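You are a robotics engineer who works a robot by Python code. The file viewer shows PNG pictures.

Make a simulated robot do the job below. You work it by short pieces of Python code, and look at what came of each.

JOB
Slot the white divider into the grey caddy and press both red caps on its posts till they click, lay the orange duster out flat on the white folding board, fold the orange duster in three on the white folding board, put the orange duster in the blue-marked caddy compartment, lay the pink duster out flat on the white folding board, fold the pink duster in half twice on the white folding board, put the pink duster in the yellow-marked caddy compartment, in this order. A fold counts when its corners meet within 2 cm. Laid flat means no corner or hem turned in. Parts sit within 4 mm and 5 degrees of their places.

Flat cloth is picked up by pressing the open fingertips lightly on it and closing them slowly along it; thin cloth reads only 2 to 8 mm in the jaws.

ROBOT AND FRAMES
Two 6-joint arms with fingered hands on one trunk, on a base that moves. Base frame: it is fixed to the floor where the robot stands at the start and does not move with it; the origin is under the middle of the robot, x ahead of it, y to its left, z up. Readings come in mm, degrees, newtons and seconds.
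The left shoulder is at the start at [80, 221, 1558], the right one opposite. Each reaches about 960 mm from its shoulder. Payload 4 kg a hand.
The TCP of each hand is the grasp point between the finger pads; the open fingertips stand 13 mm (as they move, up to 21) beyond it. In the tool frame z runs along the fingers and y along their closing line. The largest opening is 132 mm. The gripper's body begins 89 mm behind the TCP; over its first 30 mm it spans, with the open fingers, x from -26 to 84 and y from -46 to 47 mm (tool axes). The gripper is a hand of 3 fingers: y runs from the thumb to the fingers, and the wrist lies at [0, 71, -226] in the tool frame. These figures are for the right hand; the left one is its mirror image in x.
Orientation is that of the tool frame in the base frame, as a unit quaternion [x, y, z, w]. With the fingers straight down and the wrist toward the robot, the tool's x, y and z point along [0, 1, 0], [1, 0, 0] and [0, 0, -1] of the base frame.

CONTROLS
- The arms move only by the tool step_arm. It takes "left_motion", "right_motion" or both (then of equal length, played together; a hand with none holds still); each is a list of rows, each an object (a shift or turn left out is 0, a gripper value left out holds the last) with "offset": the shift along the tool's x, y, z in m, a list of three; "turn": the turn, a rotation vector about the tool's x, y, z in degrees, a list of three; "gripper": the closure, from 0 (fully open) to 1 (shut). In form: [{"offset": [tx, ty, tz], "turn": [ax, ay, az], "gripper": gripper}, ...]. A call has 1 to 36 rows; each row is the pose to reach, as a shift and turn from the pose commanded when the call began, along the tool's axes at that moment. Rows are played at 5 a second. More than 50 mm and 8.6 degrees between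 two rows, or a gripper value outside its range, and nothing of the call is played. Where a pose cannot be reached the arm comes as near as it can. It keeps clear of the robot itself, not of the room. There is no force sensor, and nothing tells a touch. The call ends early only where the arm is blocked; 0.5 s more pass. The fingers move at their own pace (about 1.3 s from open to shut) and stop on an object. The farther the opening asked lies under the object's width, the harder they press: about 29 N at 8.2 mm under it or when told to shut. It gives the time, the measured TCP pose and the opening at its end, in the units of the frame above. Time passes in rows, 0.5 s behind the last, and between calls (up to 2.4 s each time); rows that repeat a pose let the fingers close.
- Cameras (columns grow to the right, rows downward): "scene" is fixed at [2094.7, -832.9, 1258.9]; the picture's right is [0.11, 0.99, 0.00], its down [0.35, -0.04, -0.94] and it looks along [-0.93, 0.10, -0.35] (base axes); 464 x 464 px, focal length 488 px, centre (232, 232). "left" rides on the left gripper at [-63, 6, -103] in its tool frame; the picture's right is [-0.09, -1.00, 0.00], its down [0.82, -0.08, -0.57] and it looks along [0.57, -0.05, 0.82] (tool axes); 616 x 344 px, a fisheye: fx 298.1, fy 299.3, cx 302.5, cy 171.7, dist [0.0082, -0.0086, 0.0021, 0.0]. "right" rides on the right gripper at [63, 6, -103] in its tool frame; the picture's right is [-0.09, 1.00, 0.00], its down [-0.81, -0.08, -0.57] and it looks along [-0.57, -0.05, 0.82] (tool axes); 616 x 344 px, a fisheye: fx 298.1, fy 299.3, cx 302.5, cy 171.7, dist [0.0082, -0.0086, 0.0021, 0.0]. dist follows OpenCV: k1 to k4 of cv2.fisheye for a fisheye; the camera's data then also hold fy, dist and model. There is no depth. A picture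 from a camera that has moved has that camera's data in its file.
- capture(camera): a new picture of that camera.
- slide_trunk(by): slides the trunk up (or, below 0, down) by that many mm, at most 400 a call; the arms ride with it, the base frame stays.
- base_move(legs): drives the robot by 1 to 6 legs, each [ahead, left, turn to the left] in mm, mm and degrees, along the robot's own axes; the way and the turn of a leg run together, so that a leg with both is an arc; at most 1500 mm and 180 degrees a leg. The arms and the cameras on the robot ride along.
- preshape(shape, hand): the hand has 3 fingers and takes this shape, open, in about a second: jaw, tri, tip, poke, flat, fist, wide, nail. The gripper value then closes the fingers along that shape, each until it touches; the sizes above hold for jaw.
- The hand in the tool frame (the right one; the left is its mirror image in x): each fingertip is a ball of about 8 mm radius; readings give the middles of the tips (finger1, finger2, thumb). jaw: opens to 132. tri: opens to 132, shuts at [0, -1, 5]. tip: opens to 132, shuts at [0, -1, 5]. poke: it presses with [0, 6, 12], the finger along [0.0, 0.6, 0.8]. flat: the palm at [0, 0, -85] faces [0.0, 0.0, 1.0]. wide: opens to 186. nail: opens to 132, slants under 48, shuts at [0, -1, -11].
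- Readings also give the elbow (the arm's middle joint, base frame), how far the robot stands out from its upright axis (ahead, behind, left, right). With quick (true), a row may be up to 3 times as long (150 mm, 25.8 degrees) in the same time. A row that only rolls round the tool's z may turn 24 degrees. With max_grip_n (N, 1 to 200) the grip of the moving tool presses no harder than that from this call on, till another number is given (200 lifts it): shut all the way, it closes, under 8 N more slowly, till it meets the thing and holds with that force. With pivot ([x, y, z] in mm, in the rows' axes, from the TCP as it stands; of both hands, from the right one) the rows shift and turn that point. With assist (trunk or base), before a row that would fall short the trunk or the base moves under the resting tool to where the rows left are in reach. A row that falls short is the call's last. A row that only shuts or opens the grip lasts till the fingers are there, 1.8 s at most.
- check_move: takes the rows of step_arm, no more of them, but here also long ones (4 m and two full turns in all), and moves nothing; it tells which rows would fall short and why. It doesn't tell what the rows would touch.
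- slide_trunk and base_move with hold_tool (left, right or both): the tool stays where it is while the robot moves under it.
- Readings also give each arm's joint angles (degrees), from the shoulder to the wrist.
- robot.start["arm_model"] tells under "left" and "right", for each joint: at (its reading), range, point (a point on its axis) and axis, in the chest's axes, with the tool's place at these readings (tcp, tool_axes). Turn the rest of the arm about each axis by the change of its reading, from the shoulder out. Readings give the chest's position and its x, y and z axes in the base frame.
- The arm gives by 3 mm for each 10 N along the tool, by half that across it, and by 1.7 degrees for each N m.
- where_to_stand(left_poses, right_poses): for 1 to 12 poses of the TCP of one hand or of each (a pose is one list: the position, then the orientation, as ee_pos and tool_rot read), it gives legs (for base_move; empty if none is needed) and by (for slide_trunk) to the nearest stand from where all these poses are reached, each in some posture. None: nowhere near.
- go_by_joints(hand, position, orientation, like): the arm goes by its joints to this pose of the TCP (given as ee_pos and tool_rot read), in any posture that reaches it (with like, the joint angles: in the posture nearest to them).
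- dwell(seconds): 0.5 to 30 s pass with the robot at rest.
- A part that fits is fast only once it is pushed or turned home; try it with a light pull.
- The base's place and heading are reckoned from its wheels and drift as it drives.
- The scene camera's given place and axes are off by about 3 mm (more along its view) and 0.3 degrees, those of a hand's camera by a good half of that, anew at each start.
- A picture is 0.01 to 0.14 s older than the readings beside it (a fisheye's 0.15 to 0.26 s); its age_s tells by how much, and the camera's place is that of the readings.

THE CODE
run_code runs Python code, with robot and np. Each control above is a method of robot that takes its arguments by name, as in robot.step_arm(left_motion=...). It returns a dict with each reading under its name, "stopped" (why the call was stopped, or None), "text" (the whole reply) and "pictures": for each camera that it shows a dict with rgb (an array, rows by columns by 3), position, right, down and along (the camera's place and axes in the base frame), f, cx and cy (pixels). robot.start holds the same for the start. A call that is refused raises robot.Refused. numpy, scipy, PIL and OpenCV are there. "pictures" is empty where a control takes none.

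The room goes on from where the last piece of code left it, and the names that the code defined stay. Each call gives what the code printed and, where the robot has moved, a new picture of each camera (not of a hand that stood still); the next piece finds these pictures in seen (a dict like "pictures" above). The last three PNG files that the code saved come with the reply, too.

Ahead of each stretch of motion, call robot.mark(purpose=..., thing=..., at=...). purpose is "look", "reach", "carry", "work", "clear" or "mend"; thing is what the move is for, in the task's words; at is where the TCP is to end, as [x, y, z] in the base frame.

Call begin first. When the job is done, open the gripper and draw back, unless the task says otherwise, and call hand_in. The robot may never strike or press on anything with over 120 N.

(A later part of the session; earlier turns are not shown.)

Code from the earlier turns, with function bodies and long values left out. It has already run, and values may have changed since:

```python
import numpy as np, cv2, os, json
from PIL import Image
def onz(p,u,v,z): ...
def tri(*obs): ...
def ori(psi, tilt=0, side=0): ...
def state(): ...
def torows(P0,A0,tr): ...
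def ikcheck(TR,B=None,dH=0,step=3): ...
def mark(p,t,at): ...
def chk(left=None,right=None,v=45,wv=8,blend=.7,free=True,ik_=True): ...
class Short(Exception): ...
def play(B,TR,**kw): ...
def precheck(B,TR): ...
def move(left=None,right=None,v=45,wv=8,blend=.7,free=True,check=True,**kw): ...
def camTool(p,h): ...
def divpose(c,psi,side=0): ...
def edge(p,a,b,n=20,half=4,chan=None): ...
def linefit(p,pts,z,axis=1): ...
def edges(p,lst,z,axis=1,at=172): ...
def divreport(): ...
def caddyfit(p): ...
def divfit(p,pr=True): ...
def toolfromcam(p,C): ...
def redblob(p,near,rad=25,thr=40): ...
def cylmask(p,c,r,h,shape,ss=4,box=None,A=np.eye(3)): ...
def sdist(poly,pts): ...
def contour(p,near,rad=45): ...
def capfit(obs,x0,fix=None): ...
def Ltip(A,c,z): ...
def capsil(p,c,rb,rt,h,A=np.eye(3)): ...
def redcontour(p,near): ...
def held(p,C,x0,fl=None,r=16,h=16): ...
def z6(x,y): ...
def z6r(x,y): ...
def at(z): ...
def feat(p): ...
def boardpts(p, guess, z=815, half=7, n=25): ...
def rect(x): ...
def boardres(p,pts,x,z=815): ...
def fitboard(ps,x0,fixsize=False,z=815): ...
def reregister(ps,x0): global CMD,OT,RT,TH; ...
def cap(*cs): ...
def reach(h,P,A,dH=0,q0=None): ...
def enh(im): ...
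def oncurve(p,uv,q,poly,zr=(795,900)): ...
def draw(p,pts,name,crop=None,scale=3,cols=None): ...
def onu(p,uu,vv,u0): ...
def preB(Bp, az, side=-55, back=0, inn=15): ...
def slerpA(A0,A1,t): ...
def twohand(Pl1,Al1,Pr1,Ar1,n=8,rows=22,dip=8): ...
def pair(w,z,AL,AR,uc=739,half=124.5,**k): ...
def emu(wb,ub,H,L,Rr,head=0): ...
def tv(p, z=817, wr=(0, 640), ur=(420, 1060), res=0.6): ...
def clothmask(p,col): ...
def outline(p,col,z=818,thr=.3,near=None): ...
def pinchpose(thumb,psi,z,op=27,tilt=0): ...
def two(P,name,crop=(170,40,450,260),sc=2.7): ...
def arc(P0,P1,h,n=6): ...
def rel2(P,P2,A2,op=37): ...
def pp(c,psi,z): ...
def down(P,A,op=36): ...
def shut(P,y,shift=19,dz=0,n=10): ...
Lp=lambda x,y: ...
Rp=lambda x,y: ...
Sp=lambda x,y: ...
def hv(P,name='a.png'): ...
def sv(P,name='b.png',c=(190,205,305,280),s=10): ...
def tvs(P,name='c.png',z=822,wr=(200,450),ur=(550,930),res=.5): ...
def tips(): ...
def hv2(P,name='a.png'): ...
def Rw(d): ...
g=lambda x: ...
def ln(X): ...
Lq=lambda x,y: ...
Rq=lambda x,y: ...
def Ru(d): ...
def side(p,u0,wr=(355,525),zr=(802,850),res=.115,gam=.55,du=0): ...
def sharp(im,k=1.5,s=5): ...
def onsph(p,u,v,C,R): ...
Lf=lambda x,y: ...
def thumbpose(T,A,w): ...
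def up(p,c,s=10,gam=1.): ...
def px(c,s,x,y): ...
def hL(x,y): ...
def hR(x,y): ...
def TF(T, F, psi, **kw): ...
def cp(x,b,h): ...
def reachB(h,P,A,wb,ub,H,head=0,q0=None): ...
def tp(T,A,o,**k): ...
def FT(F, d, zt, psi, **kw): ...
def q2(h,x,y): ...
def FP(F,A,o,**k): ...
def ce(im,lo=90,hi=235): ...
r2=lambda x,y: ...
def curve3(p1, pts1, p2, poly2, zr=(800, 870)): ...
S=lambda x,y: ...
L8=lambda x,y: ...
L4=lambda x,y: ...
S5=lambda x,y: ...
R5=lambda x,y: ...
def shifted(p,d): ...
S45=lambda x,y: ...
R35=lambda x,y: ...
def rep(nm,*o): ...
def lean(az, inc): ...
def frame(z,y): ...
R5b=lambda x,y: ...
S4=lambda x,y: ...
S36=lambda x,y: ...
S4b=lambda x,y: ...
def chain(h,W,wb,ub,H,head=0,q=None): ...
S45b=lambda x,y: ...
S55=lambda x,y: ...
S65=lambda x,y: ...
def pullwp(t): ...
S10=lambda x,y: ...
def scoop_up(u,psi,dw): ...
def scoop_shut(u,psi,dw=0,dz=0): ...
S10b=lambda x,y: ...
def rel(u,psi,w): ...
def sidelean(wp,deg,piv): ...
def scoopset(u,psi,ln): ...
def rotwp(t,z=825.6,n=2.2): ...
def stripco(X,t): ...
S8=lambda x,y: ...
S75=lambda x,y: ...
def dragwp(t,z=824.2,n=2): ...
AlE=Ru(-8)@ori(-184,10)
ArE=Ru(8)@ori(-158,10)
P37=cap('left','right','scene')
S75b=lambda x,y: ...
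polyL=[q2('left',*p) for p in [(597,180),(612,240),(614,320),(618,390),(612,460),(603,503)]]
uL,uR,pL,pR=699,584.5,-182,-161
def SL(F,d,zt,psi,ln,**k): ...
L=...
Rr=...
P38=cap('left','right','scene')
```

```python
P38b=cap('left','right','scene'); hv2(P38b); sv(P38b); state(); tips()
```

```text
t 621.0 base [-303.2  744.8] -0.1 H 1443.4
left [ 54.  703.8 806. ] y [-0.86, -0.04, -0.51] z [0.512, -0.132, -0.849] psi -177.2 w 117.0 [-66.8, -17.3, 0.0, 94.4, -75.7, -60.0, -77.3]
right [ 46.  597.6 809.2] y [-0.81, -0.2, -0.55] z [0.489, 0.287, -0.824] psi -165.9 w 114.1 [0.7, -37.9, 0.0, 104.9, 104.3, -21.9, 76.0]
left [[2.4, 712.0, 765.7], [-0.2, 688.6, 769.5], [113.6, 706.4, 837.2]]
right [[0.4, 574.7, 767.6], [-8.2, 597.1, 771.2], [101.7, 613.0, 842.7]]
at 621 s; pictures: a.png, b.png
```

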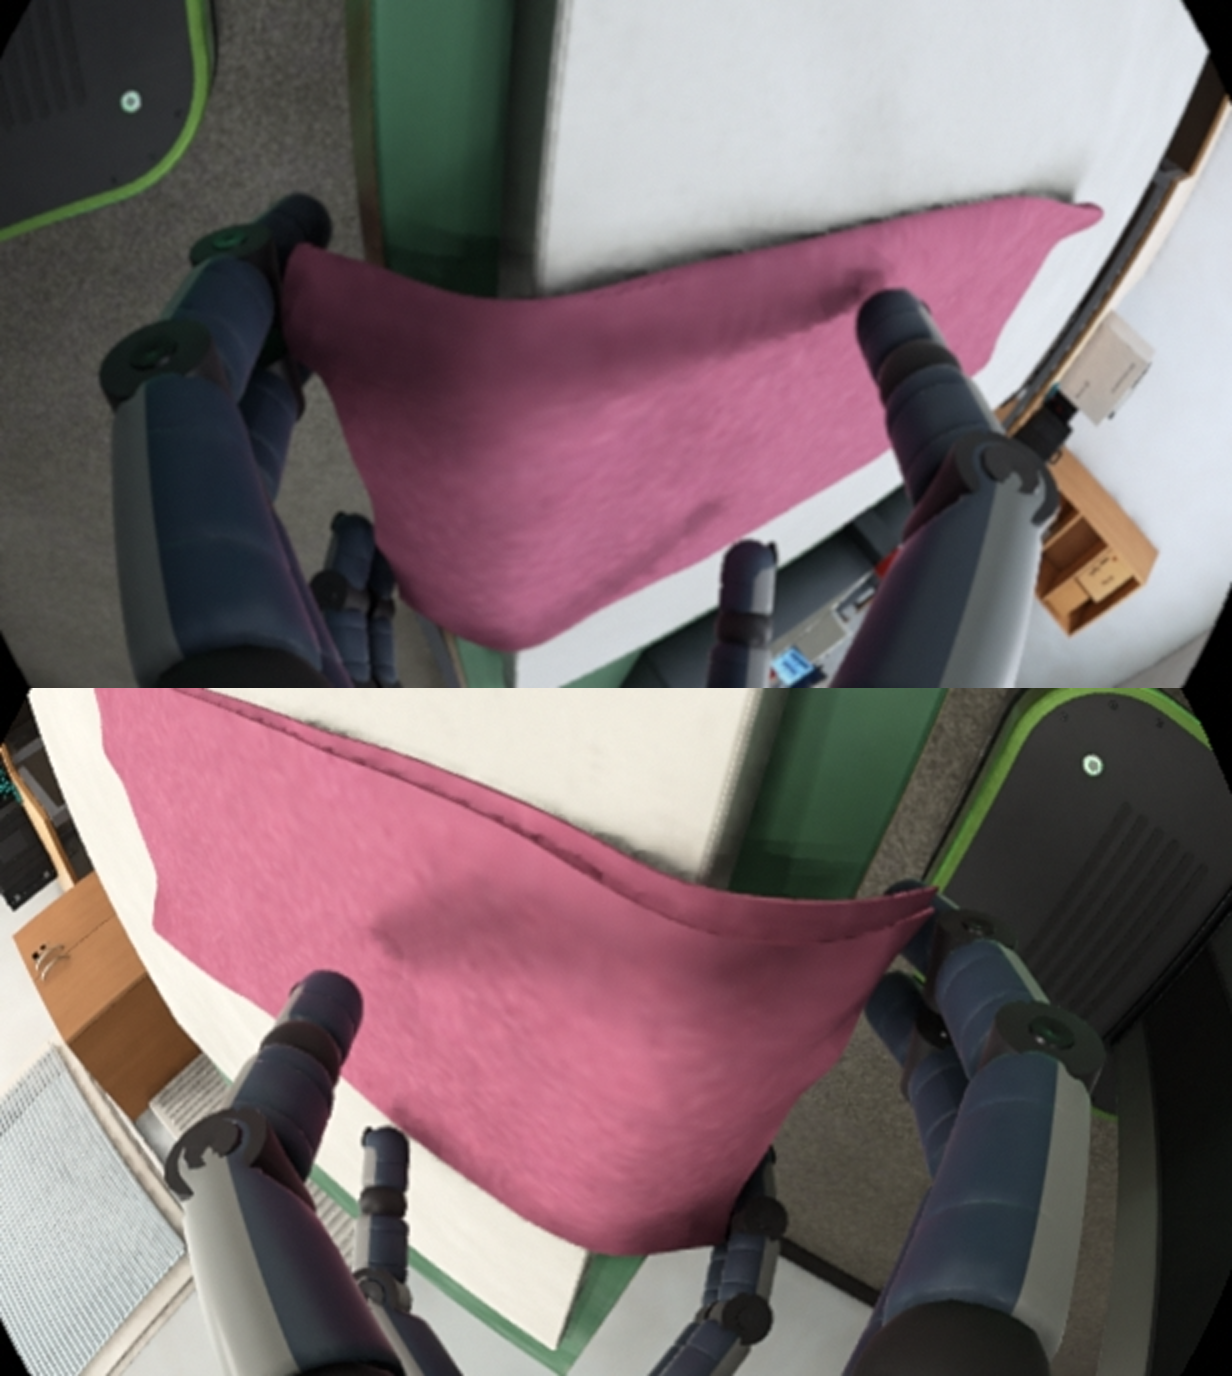

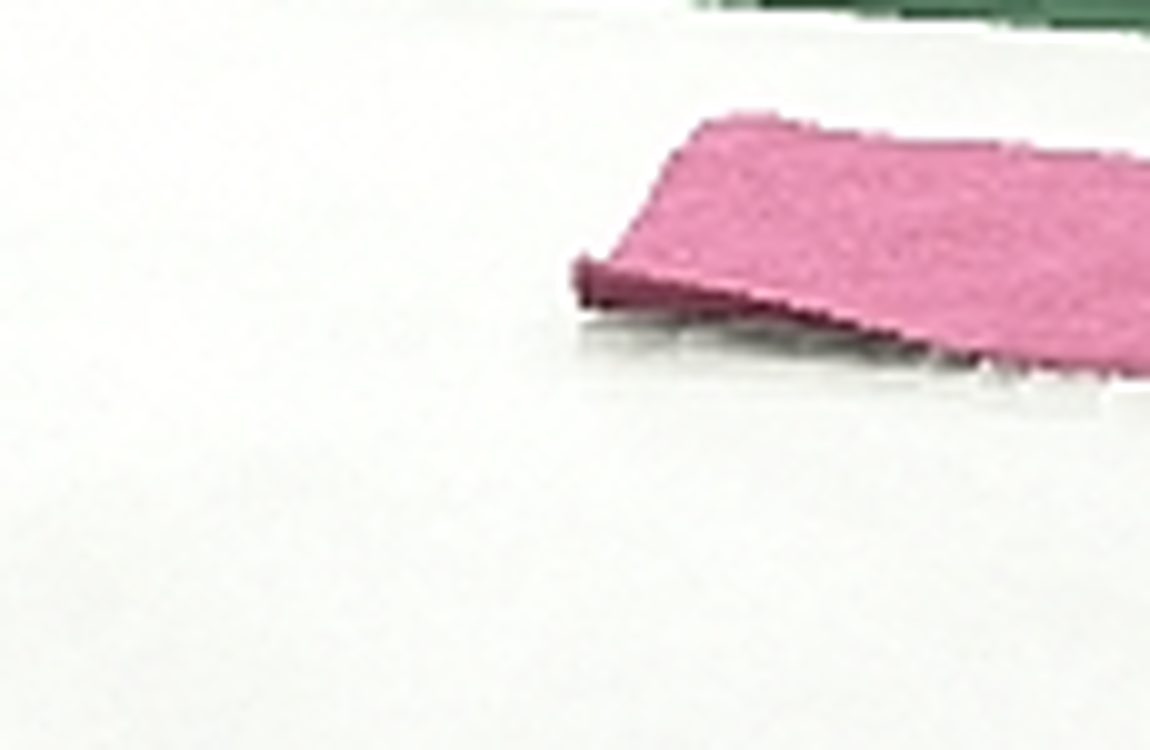

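```python
mark('reach','pink duster',[30,uL,830])
L=[SL([1,uL,800],104,838,pL,-8,n=2.5),SL([3,uL,815],88,838,pL,-8,n=2.5),SL([6,uL,818],58,836,pL,-8,n=2.5)]
Rr=[SL([-2.5,uR,800],104,838,pR,8,n=2.5),SL([1,uR,815],88,838,pR,8,n=2.5),SL([4,uR,818],58,836,pR,8,n=2.5)]
print(chain('left',L,-303,745,1443)); print(chain('right',Rr,-303,745,1443))
move(L,Rr,free=False); tips()
P39=cap('left','right','scene'); hv2(P39)
```

```text
[([-60, -17, 102, -57, -57, -97], 0.0), ([-58, -16, 105, -48, -58, -105], 0.0), ([-62, -18, 106, -52, -59, -100], 0.0)]
[([-2, -36, 113, 51, -25, 130], 0.0), ([-2, -35, 116, 36, -32, 145], 0.0), ([0, -38, 117, 45, -29, 135], 0.0)]
  left at [ 34.  700.5 831.4] err [0.7 0.6 0.1] rot [ 0.1  0.1 -0.1] w 41.8 H 1443.4 t 623.5
  right at [ 29.3 589.7 832.6] err [-0.5 -1.7  0.2] rot [-0.1 -0.   0.2] w 41.0 H 1443.4 t 623.5
left [[9.2, 712.0, 817.5], [6.6, 687.7, 820.1], [61.9, 700.4, 836.5]]
right [[8.4, 572.0, 816.7], [0.6, 594.5, 821.2], [54.8, 597.5, 838.3]]
at 624 s; pictures: scene, right, left, a.png
```

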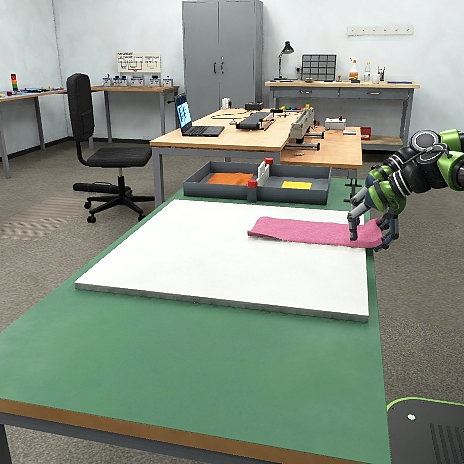

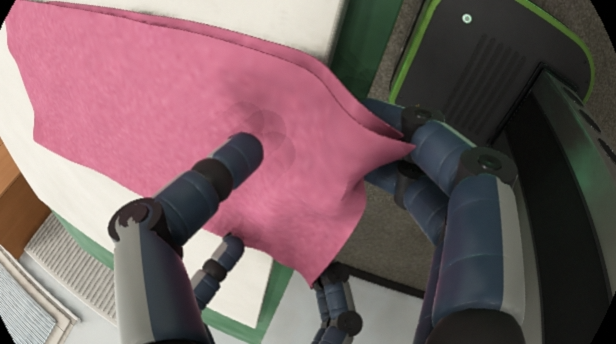

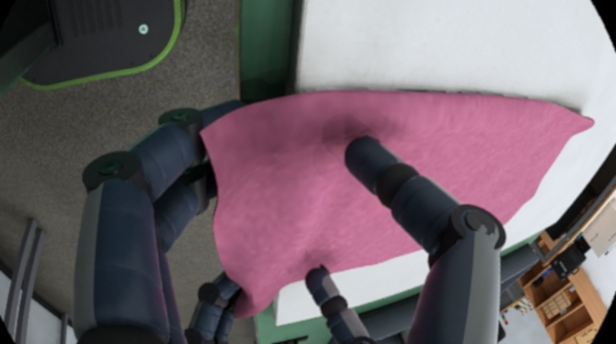

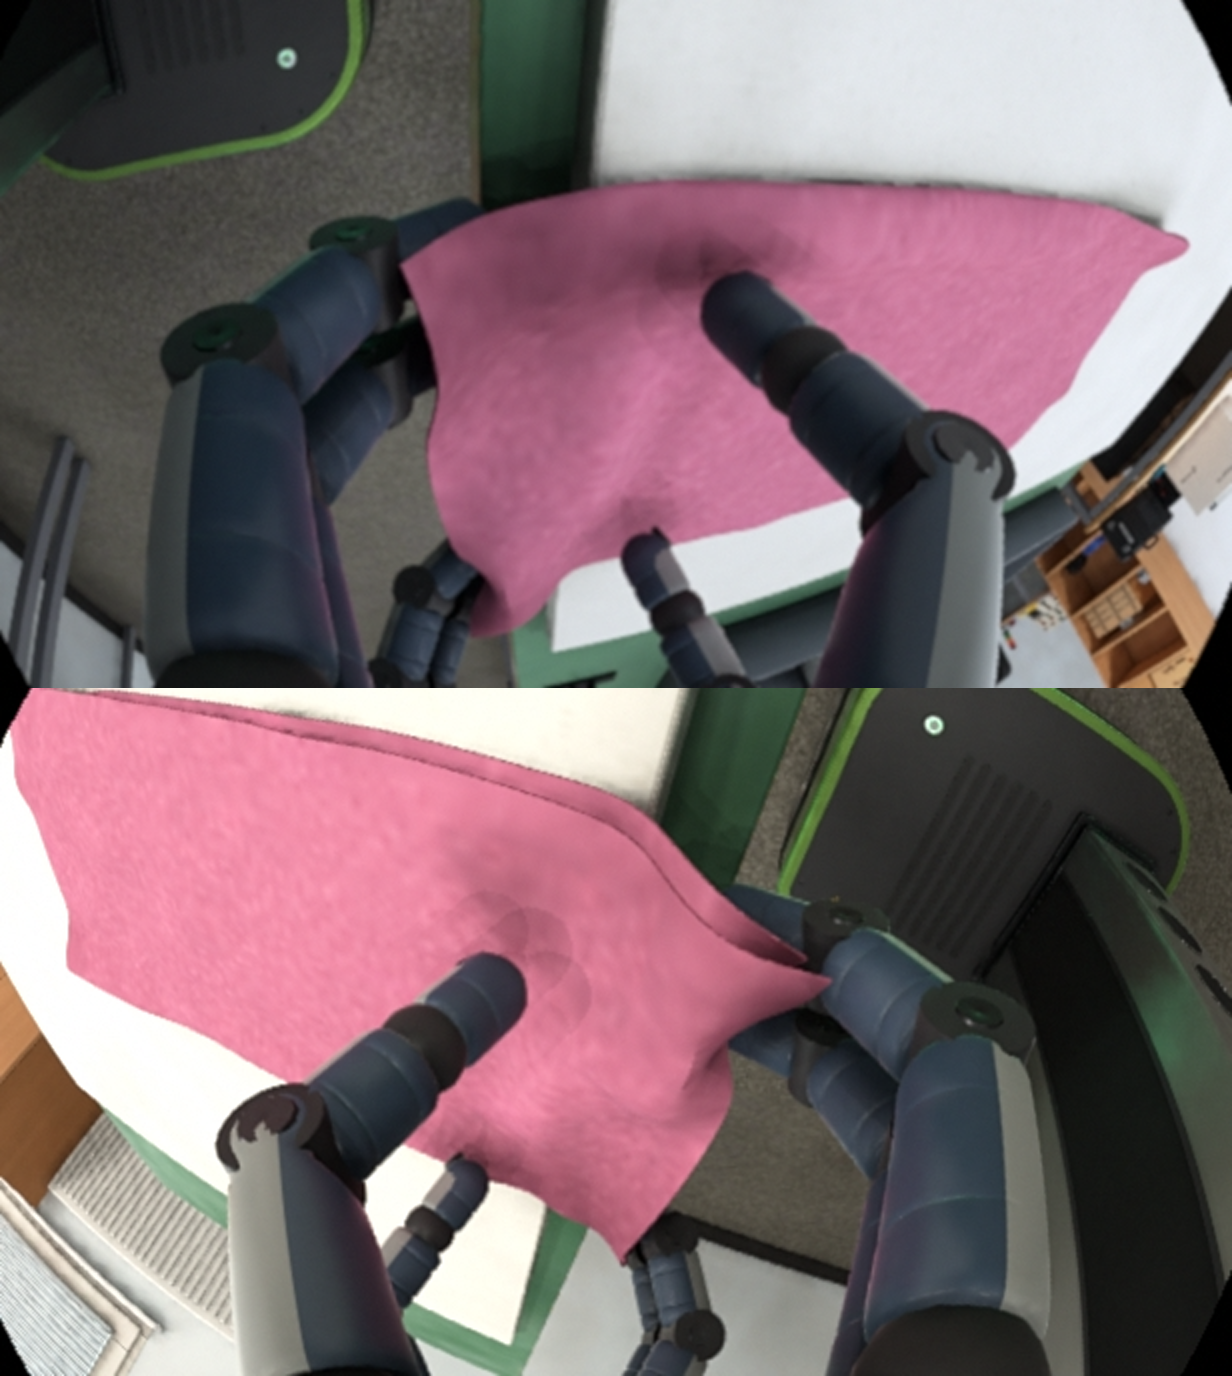

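```python
def shutL(u,psi,ln,dw=0,dz=0):
    y=np.array([np.cos(np.radians(psi)),np.sin(np.radians(psi))]); c=np.array([15+dw,u])-y*13
    return [SL([9+dw,u,824+dz],32,833+dz,psi,ln,n=2.5),SL([15+dw,u,828+dz],22.5,832.5+dz,psi,ln,n=2),dict(p=[*c,836+dz],A=Ru(ln)@ori(psi,-5),g=1,n=2.5),dict(n=2)]
L=shutL(uL,pL,-8,0); Rr=shutL(uR-1,pR,8,-1)
print(chain('left',L[:3],-303,745,1443)); print(chain('right',Rr[:3],-303,745,1443))
move(L,Rr,free=False); tips()
P40=cap('left','right','scene'); hv2(P40)
```

```text
[([-62, -18, 107, -50, -61, -102], 0.0), ([-58, -17, 108, -42, -61, -109], 0.0), ([-55, -15, 108, -35, -62, -116], 0.0)]
[([1, -38, 118, 42, -32, 137], 0.0), ([0, -36, 119, 33, -38, 147], 0.0), ([-2, -33, 119, 26, -44, 155], 0.0)]
  left at [ 28.3 700.3 835.5] err [ 0.3  1.8 -0.5] rot [ 0.1 -0.  -0.1] w 0.0 H 1443.4 t 626.4
  right at [ 26.4 587.7 836.6] err [ 0.1 -0.   0.6] rot [ 0.1 -0.3  0.3] w 0.0 H 1443.4 t 626.4
left [[25.8, 711.3, 827.2], [24.4, 687.4, 830.5], [35.5, 699.2, 832.2]]
right [[27.2, 576.7, 827.6], [17.2, 598.0, 832.4], [33.9, 590.7, 833.8]]
at 627 s; pictures: scene, right, left, a.png
```

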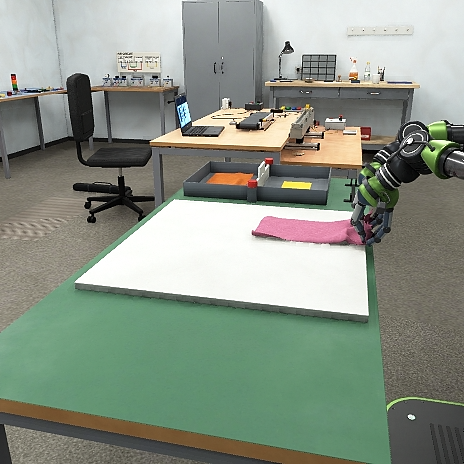

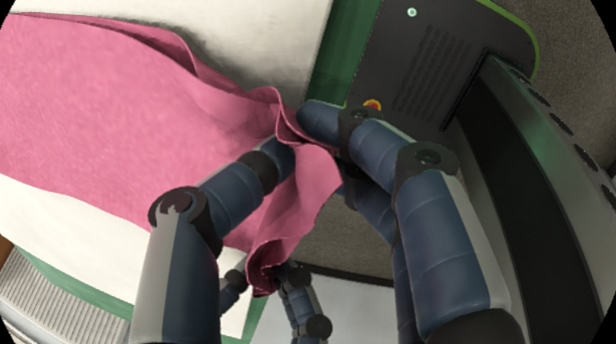

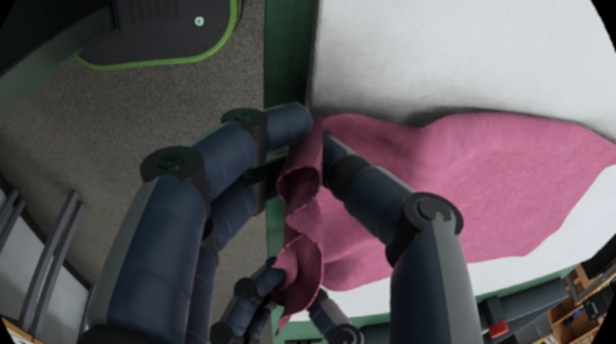

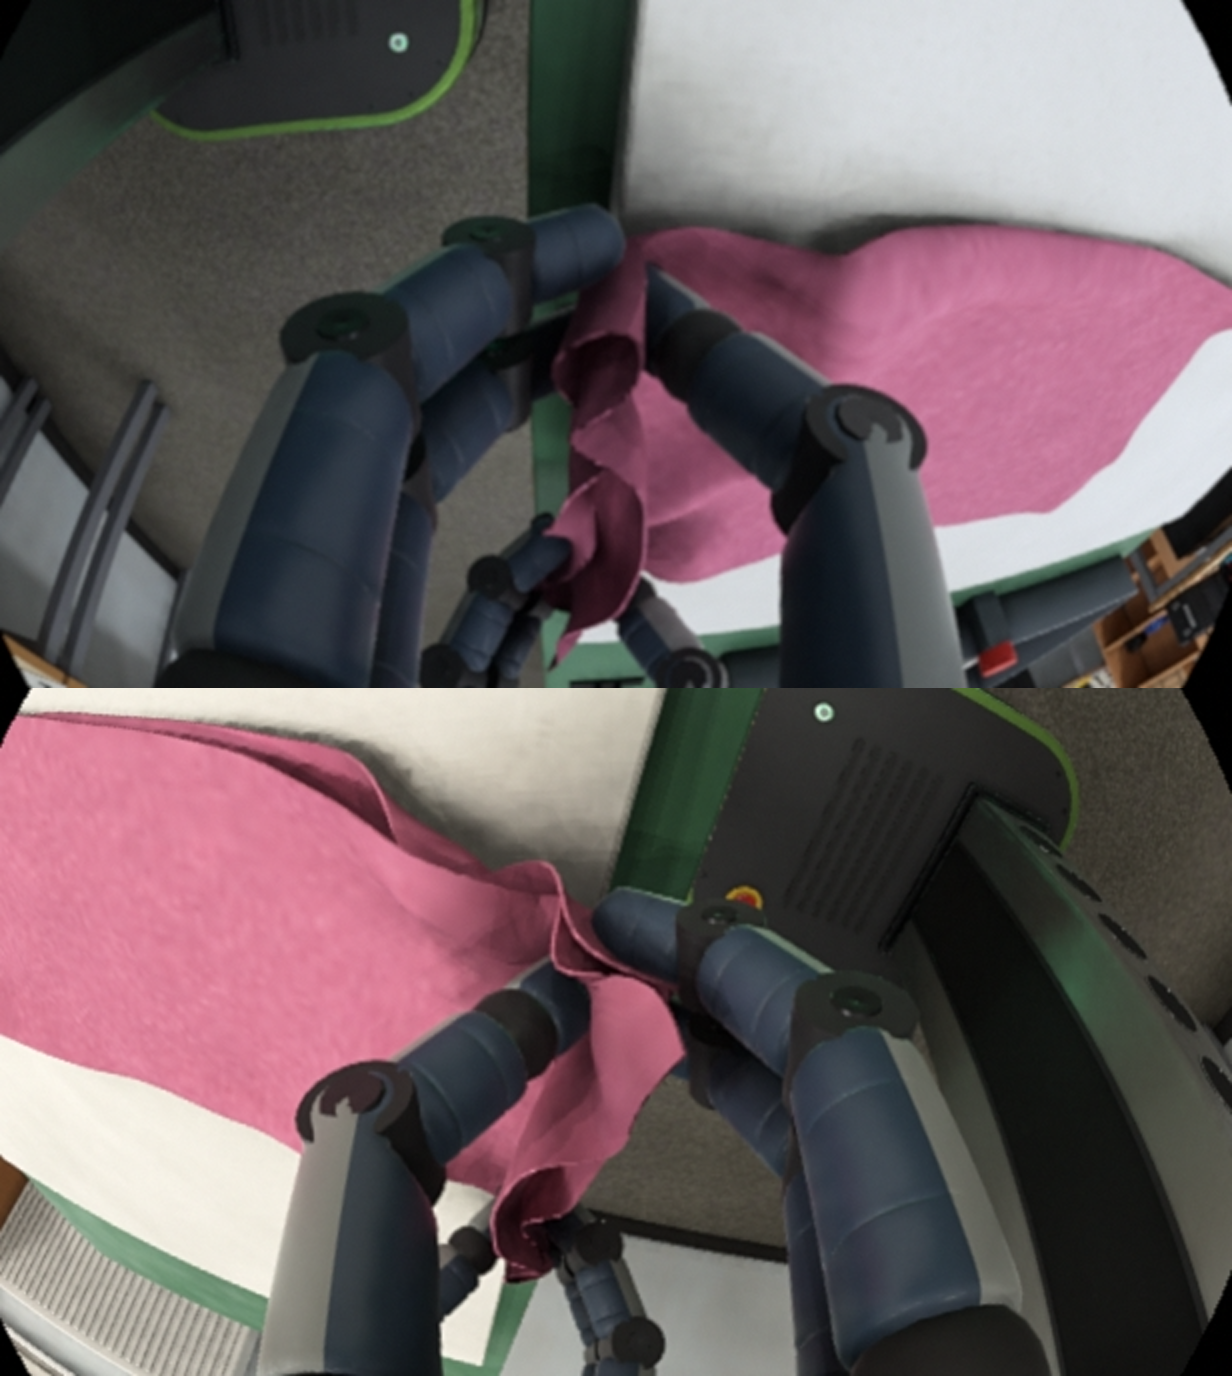

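```python
c=(235,195,385,260)
Image.fromarray(np.vstack([up(P39['scene'],c,8),up(P40['scene'],c,8)])).save('b.png')
tvs(P40,z=820,wr=(0,380),ur=(500,800),res=.5)
Image.fromarray(np.hstack([tv(P['scene'],z=818,wr=(0,380),ur=(500,800),res=.5) for P in (P39,P40)])).save('d.png')
```

```text
at 627 s; pictures: b.png, c.png, d.png
```

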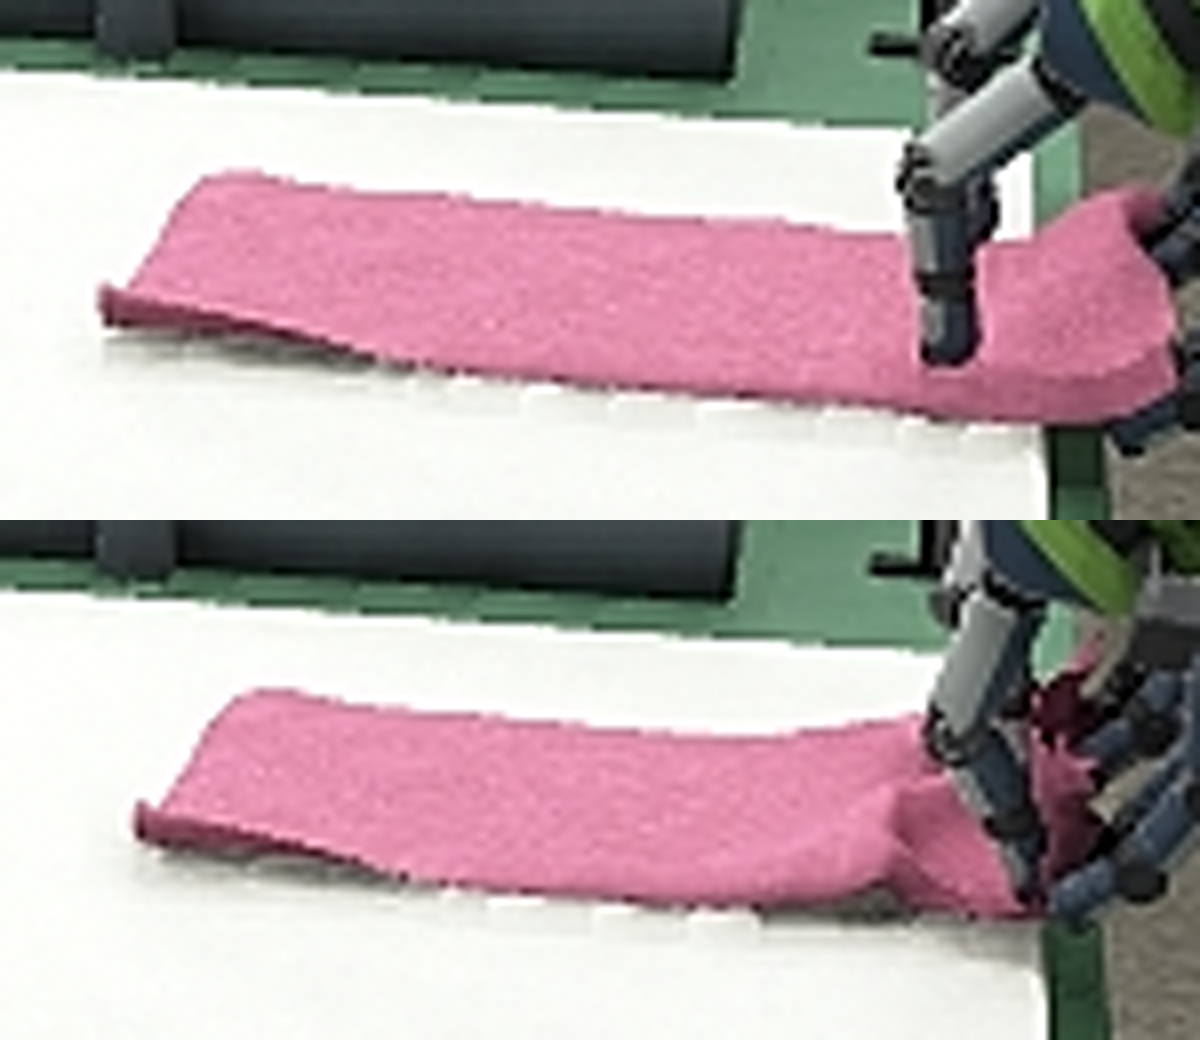

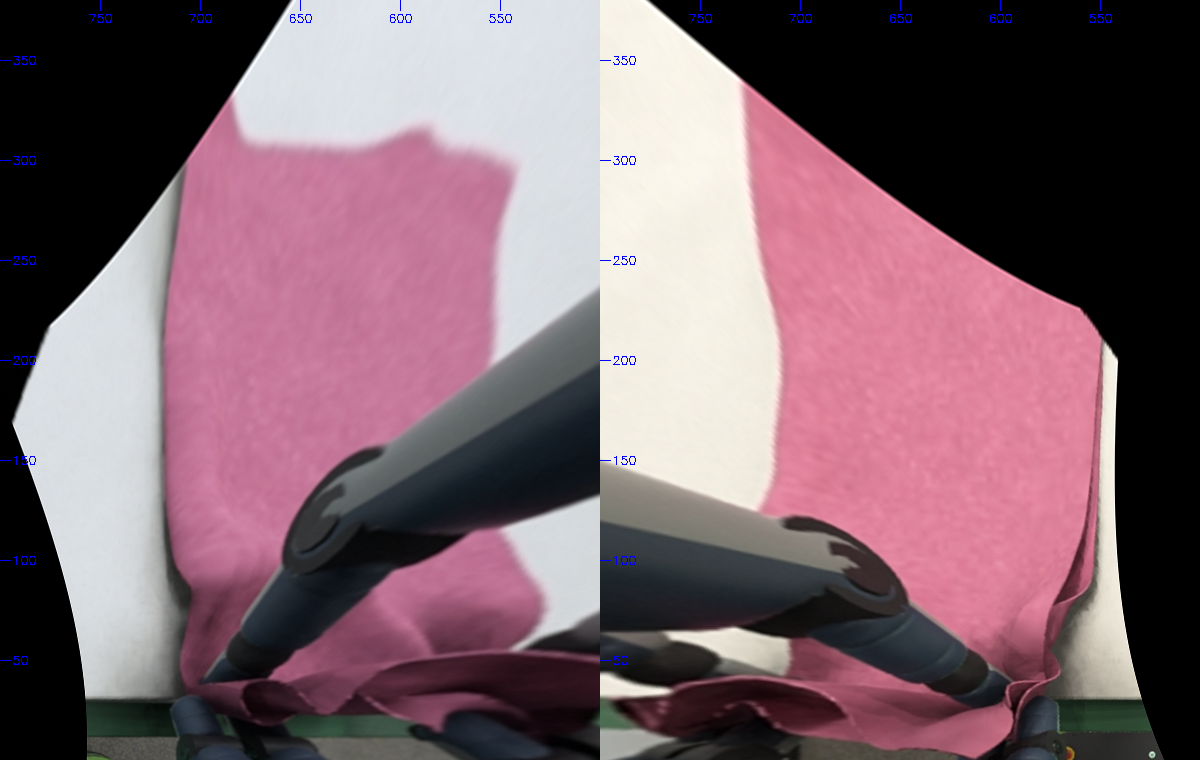

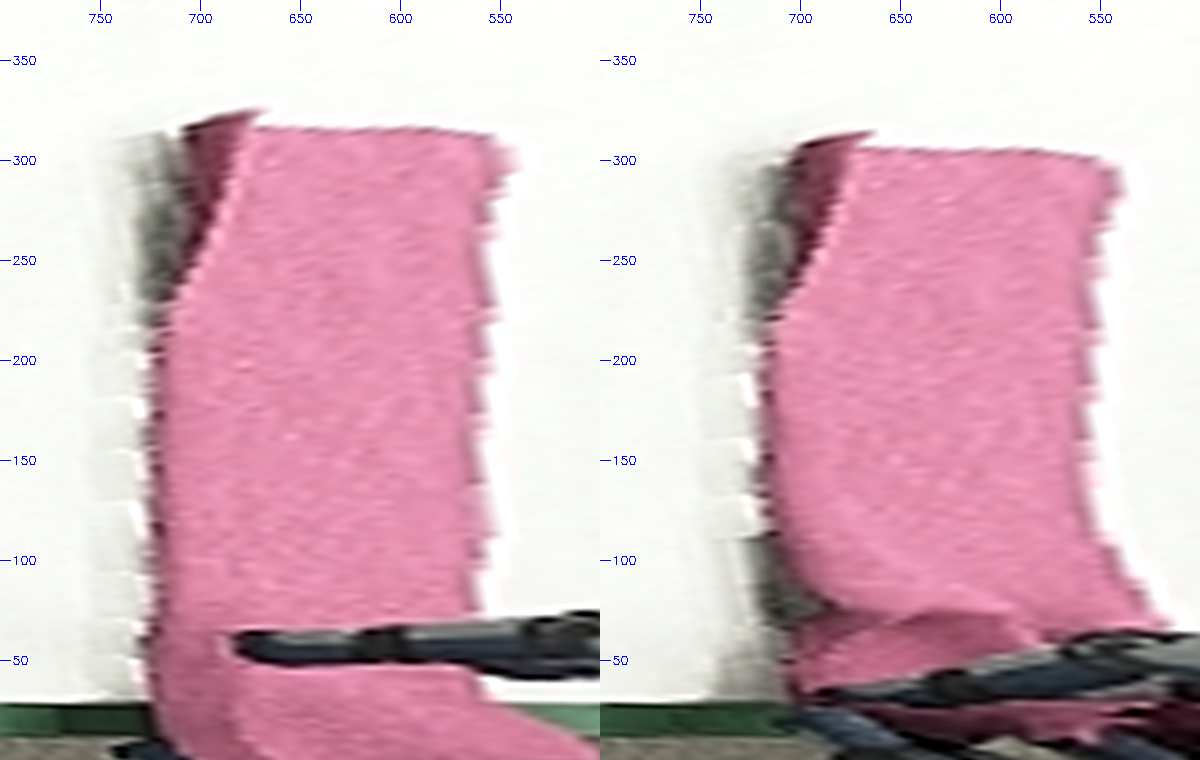

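```python
def FWp(w,z,t,k,du=0,n=3.5):
    return (dict(p=[w,699+du,z],A=Ru(-8)@ori(-182+2*k,t),n=n),dict(p=[w-1.5,587.5+du,z],A=Ru(8)@ori(-161-8*k,t),n=n))
path=[FWp(78,881,3,.25,-1),FWp(138,932,11,.5,-3),FWp(193,893,18,.8,-5),FWp(236,862,23,1,-6),FWp(262,837,23,1,-6)]
L=[p[0] for p in path]; Rr=[p[1] for p in path]
print(chain('left',L,-303,745,1443)); print(chain('right',Rr,-303,745,1443))
print(emu(-303,745,1443.4,L,Rr))
```

```text
[([-44, -7, 110, -20, -71, -134], 0.0), ([-35, 6, 105, -10, -83, -145], 0.0), ([-29, 16, 86, -4, -79, -149], 0.0), ([-26, 25, 66, -1, -73, -153], 0.0), ([-25, 31, 53, 0, -66, -154], 0.0)]
[([-4, -21, 121, 16, -64, 167], 0.0), ([-4, -5, 117, 13, -83, 172], 2.4), ([-3, 6, 99, 12, -82, 172], 4.9), ([-3, 16, 81, 11, -79, 172], 4.9), ([-3, 20, 70, 10, -73, 172], 0.8)]
right hand would fall short: row 3, 4 (row 3: joint 6 at its end (1 is at the shoulder); short by 56.0 mm and 7.0 degrees; another posture of the arm reaches the last pos
at 627 s; pictures: scene
```

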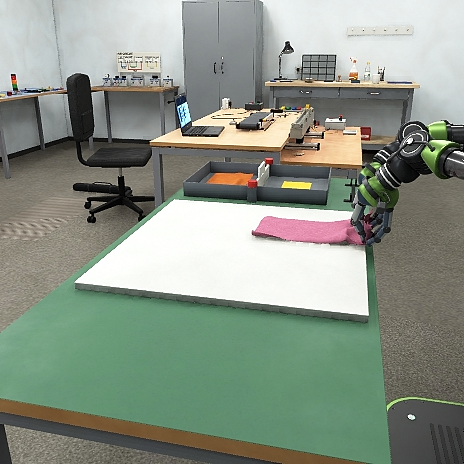

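```python
def FWp(w,z,t,pr,du=0,n=3.5,pl=-181,ln=8):
    return (dict(p=[w,699+du,z],A=Ru(-ln)@ori(pl,t),n=n),dict(p=[w-1.5,587.5+du,z],A=Ru(ln)@ori(pr,t),n=n))
for ln in (8,6):
  for prs in ([-161,-160,-160,-161,-163],[-162,-162,-162,-163,-165]):
    path=[FWp(78,881,3,prs[0],-1,ln=ln),FWp(138,932,11,prs[1],-3,ln=ln),FWp(193,893,18,prs[2],-5,ln=ln),FWp(236,862,23,prs[3],-6,ln=ln),FWp(262,837,23,prs[4],-6,ln=ln)]
    L=[p[0] for p in path]; Rr=[p[1] for p in path]
    print(ln,prs,chain('right',Rr,-303,745,1443))
    print(emu(-303,745,1443.4,L,Rr))
```

```text
8 [-161, -160, -160, -161, -163] [([-3, -21, 121, 18, -64, 164], 0.0), ([-4, -5, 117, 15, -84, 168], 0.0), ([-4, 6, 99, 14, -83, 166], 0.0), ([-4, 16, 81, 12, -80, 166], 0.0), ([-4, 20, 70, 12, -74, 166], 0.0)]
every row is in reach
8 [-162, -162, -162, -163, -165] [([-4, -21, 121, 17, -64, 166], 0.0), ([-4, -5, 117, 14, -83, 170], 0.0), ([-4, 6, 99, 13, -83, 168], 0.0), ([-4, 16, 81, 12, -80, 168], 0.0), ([-4, 20, 70, 11, -73, 168], 0.0)]
every row is in reach
6 [-161, -160, -160, -161, -163] [([-5, -21, 121, 15, -64, 166], 0.0), ([-5, -5, 117, 13, -84, 168], 0.0), ([-5, 6, 99, 11, -83, 167], 0.0), ([-5, 16, 81, 10, -80, 167], 0.0), ([-5, 20, 70, 10, -74, 167], 0.0)]
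every row is in reach
6 [-162, -162, -162, -163, -165] [([-5, -21, 122, 14, -64, 167], 0.0), ([-5, -5, 117, 12, -84, 170], 0.0), ([-5, 6, 99, 10, -83, 169], 0.0), ([-5, 16, 81, 9, -80, 169], 0.0), ([-5, 20, 70, 9, -73, 169], 0.0)]
every row is in reach
at 627 s; pictures: scene
```

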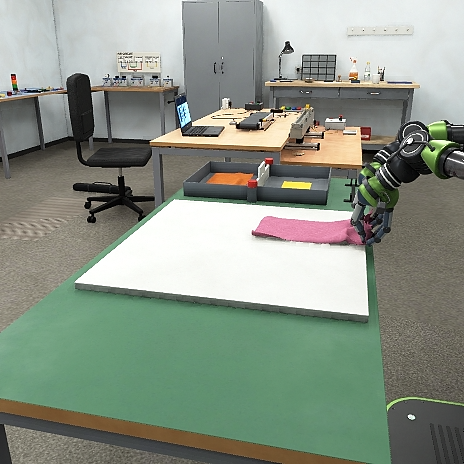

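```python
mark('work','pink duster',[260,637,837])
path=[FWp(78,881,3,-161,-1,n=4),FWp(138,930,11,-160.5,-3,n=4)]
move([p[0] for p in path],[p[1] for p in path],free=False)
P41=cap('left','right','scene'); hv2(P41)
c=(235,170,385,260)
Image.fromarray(up(P41['scene'],c,8)).save('b.png')
tvs(P41,z=820,wr=(80,380),ur=(500,800),res=.5)
```

```text
left at [137.6 697.3 927.5] err [-0.4  1.3 -2.5] rot [ 0.2 -0.2  0.1] w 0.0 H 1444.6 t 629.1
  right at [137.1 584.9 929.9] err [ 0.6  0.4 -0.1] rot [-0.   0.2  0.1] w 0.0 H 1444.6 t 629.1
at 629 s; pictures: scene, right, left, a.png, b.png, c.png
```

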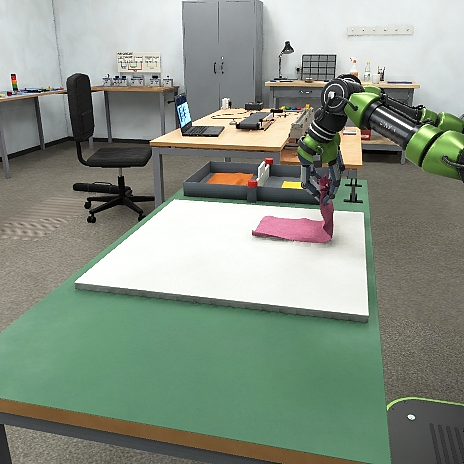

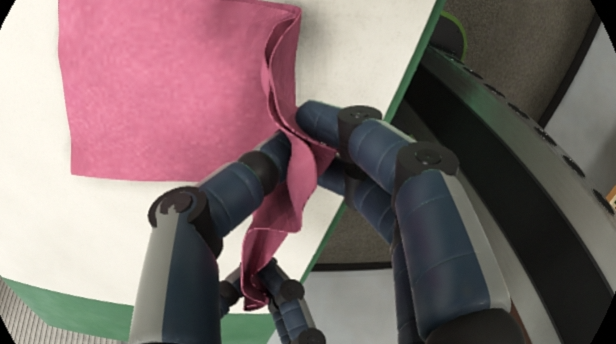

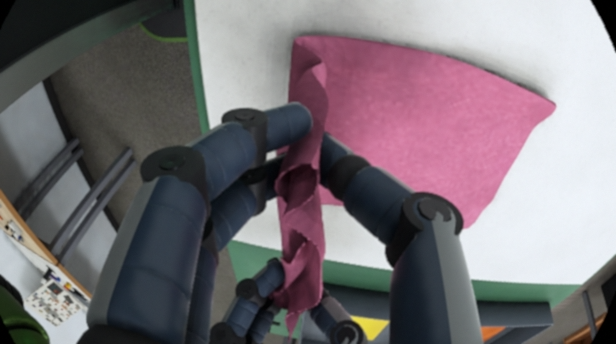

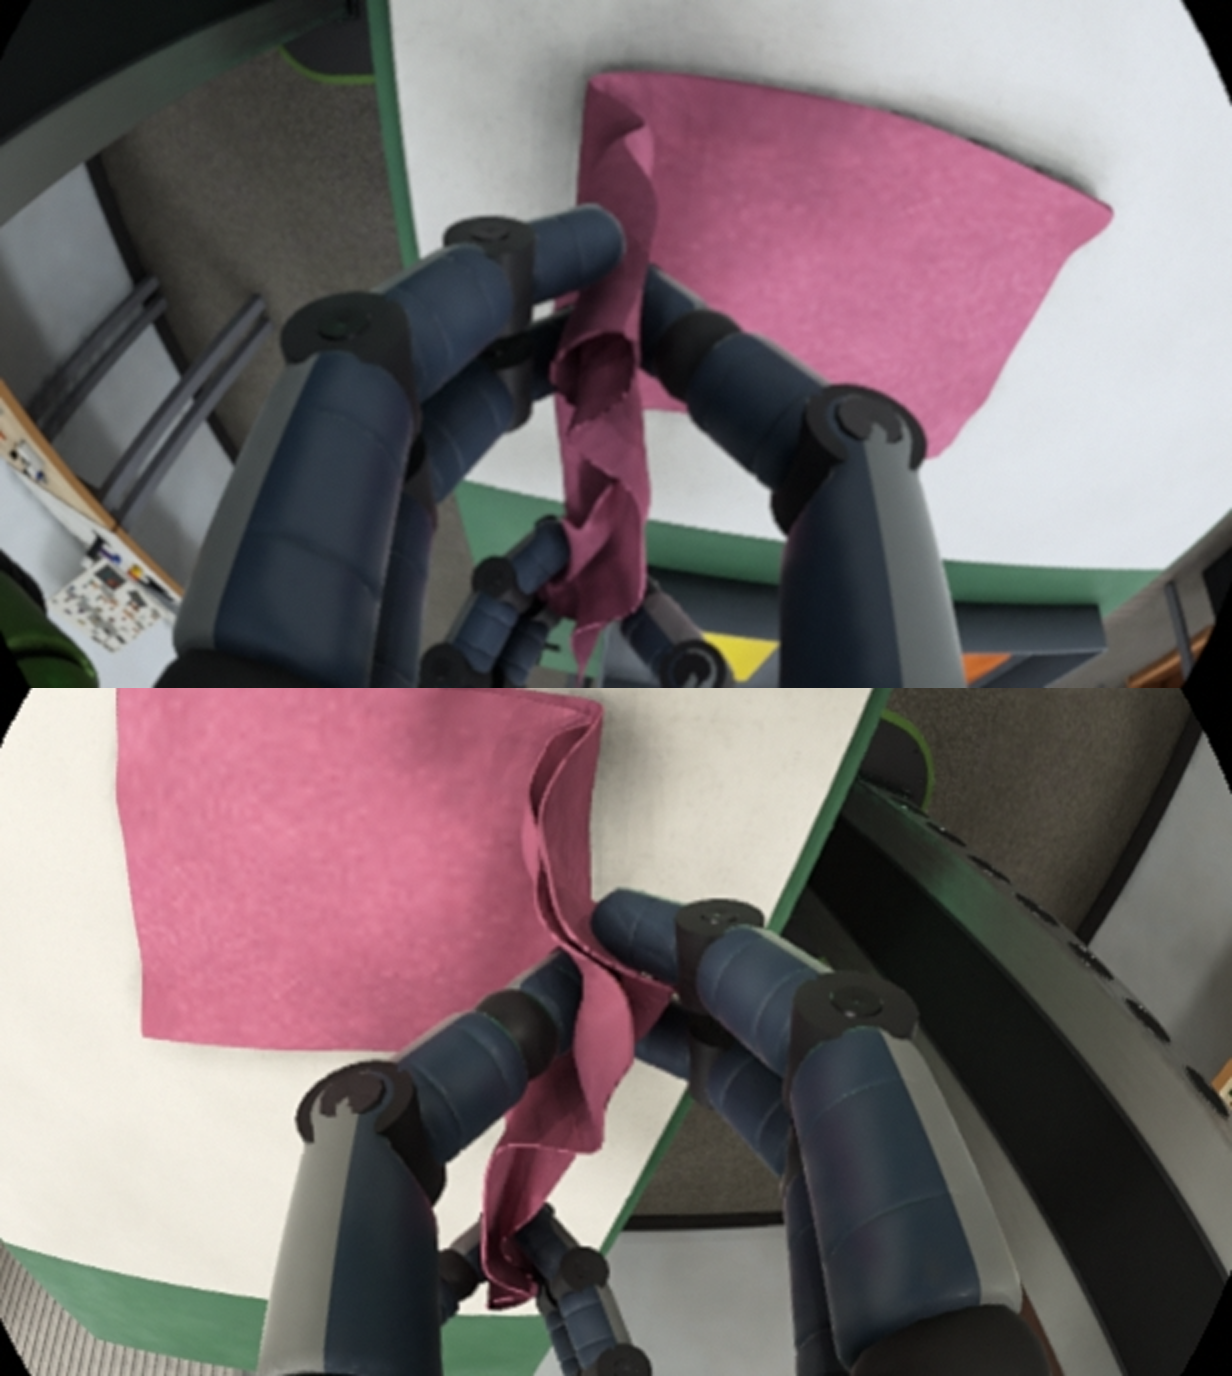

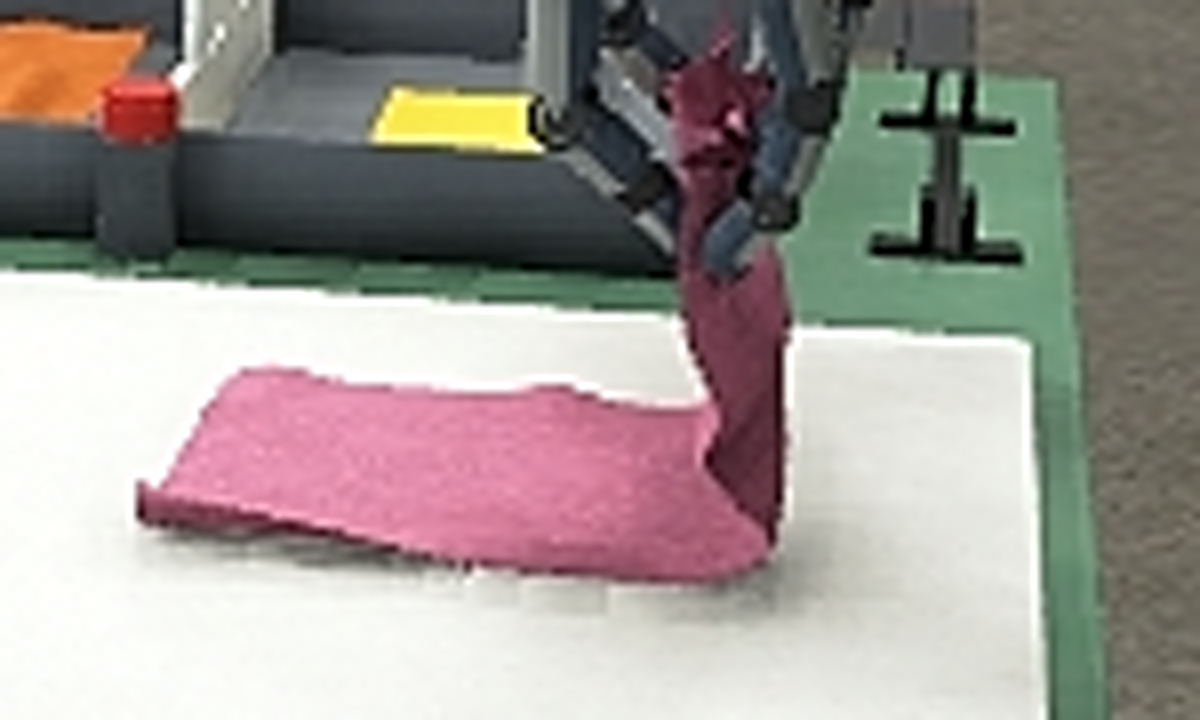

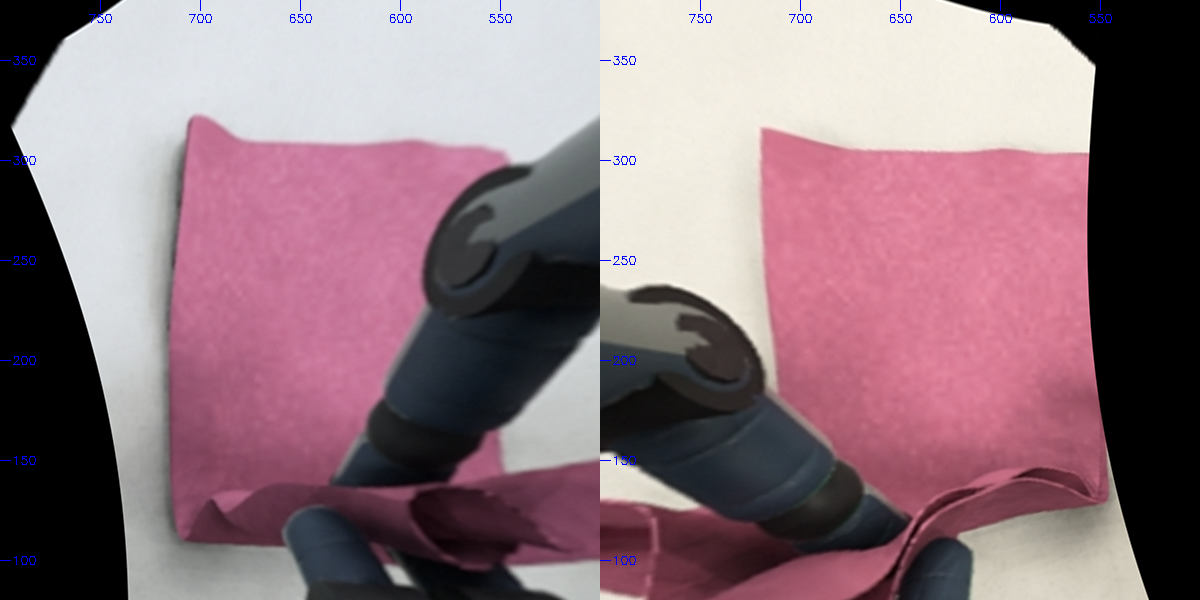

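```python
c=(310,160,345,250)
Image.fromarray(np.hstack([up(P41['scene'],c,12,.7), cv2.resize(up(P41['left'],(260,140,340,344),5,.6),(424,1080)), cv2.resize(up(P41['right'],(225,100,350,320),5,.8),(614,1080))])).save('b.png')
print('raised end',tri((P41['left'],*q2('left',1112,210)),(P41['right'],*q2('right',143,1036))))
print('raised end scene',tri((P41['scene'],*px((235,170),8,143,483)),(P41['right'],*q2('right',143,1036))))
tips()
```

```text
raised end (array([309.4, 708.9, 831.2]), [1.5, 1.5])
raised end scene (array([305.6, 705.8, 833. ]), [0.6, 0.6])
left [[133.1, 708.4, 920.3], [133.3, 684.5, 924.5], [143.6, 696.1, 922.4]]
right [[135.7, 571.9, 923.2], [126.5, 594.5, 927.4], [143.4, 587.9, 925.0]]
at 629 s; pictures: b.png
```

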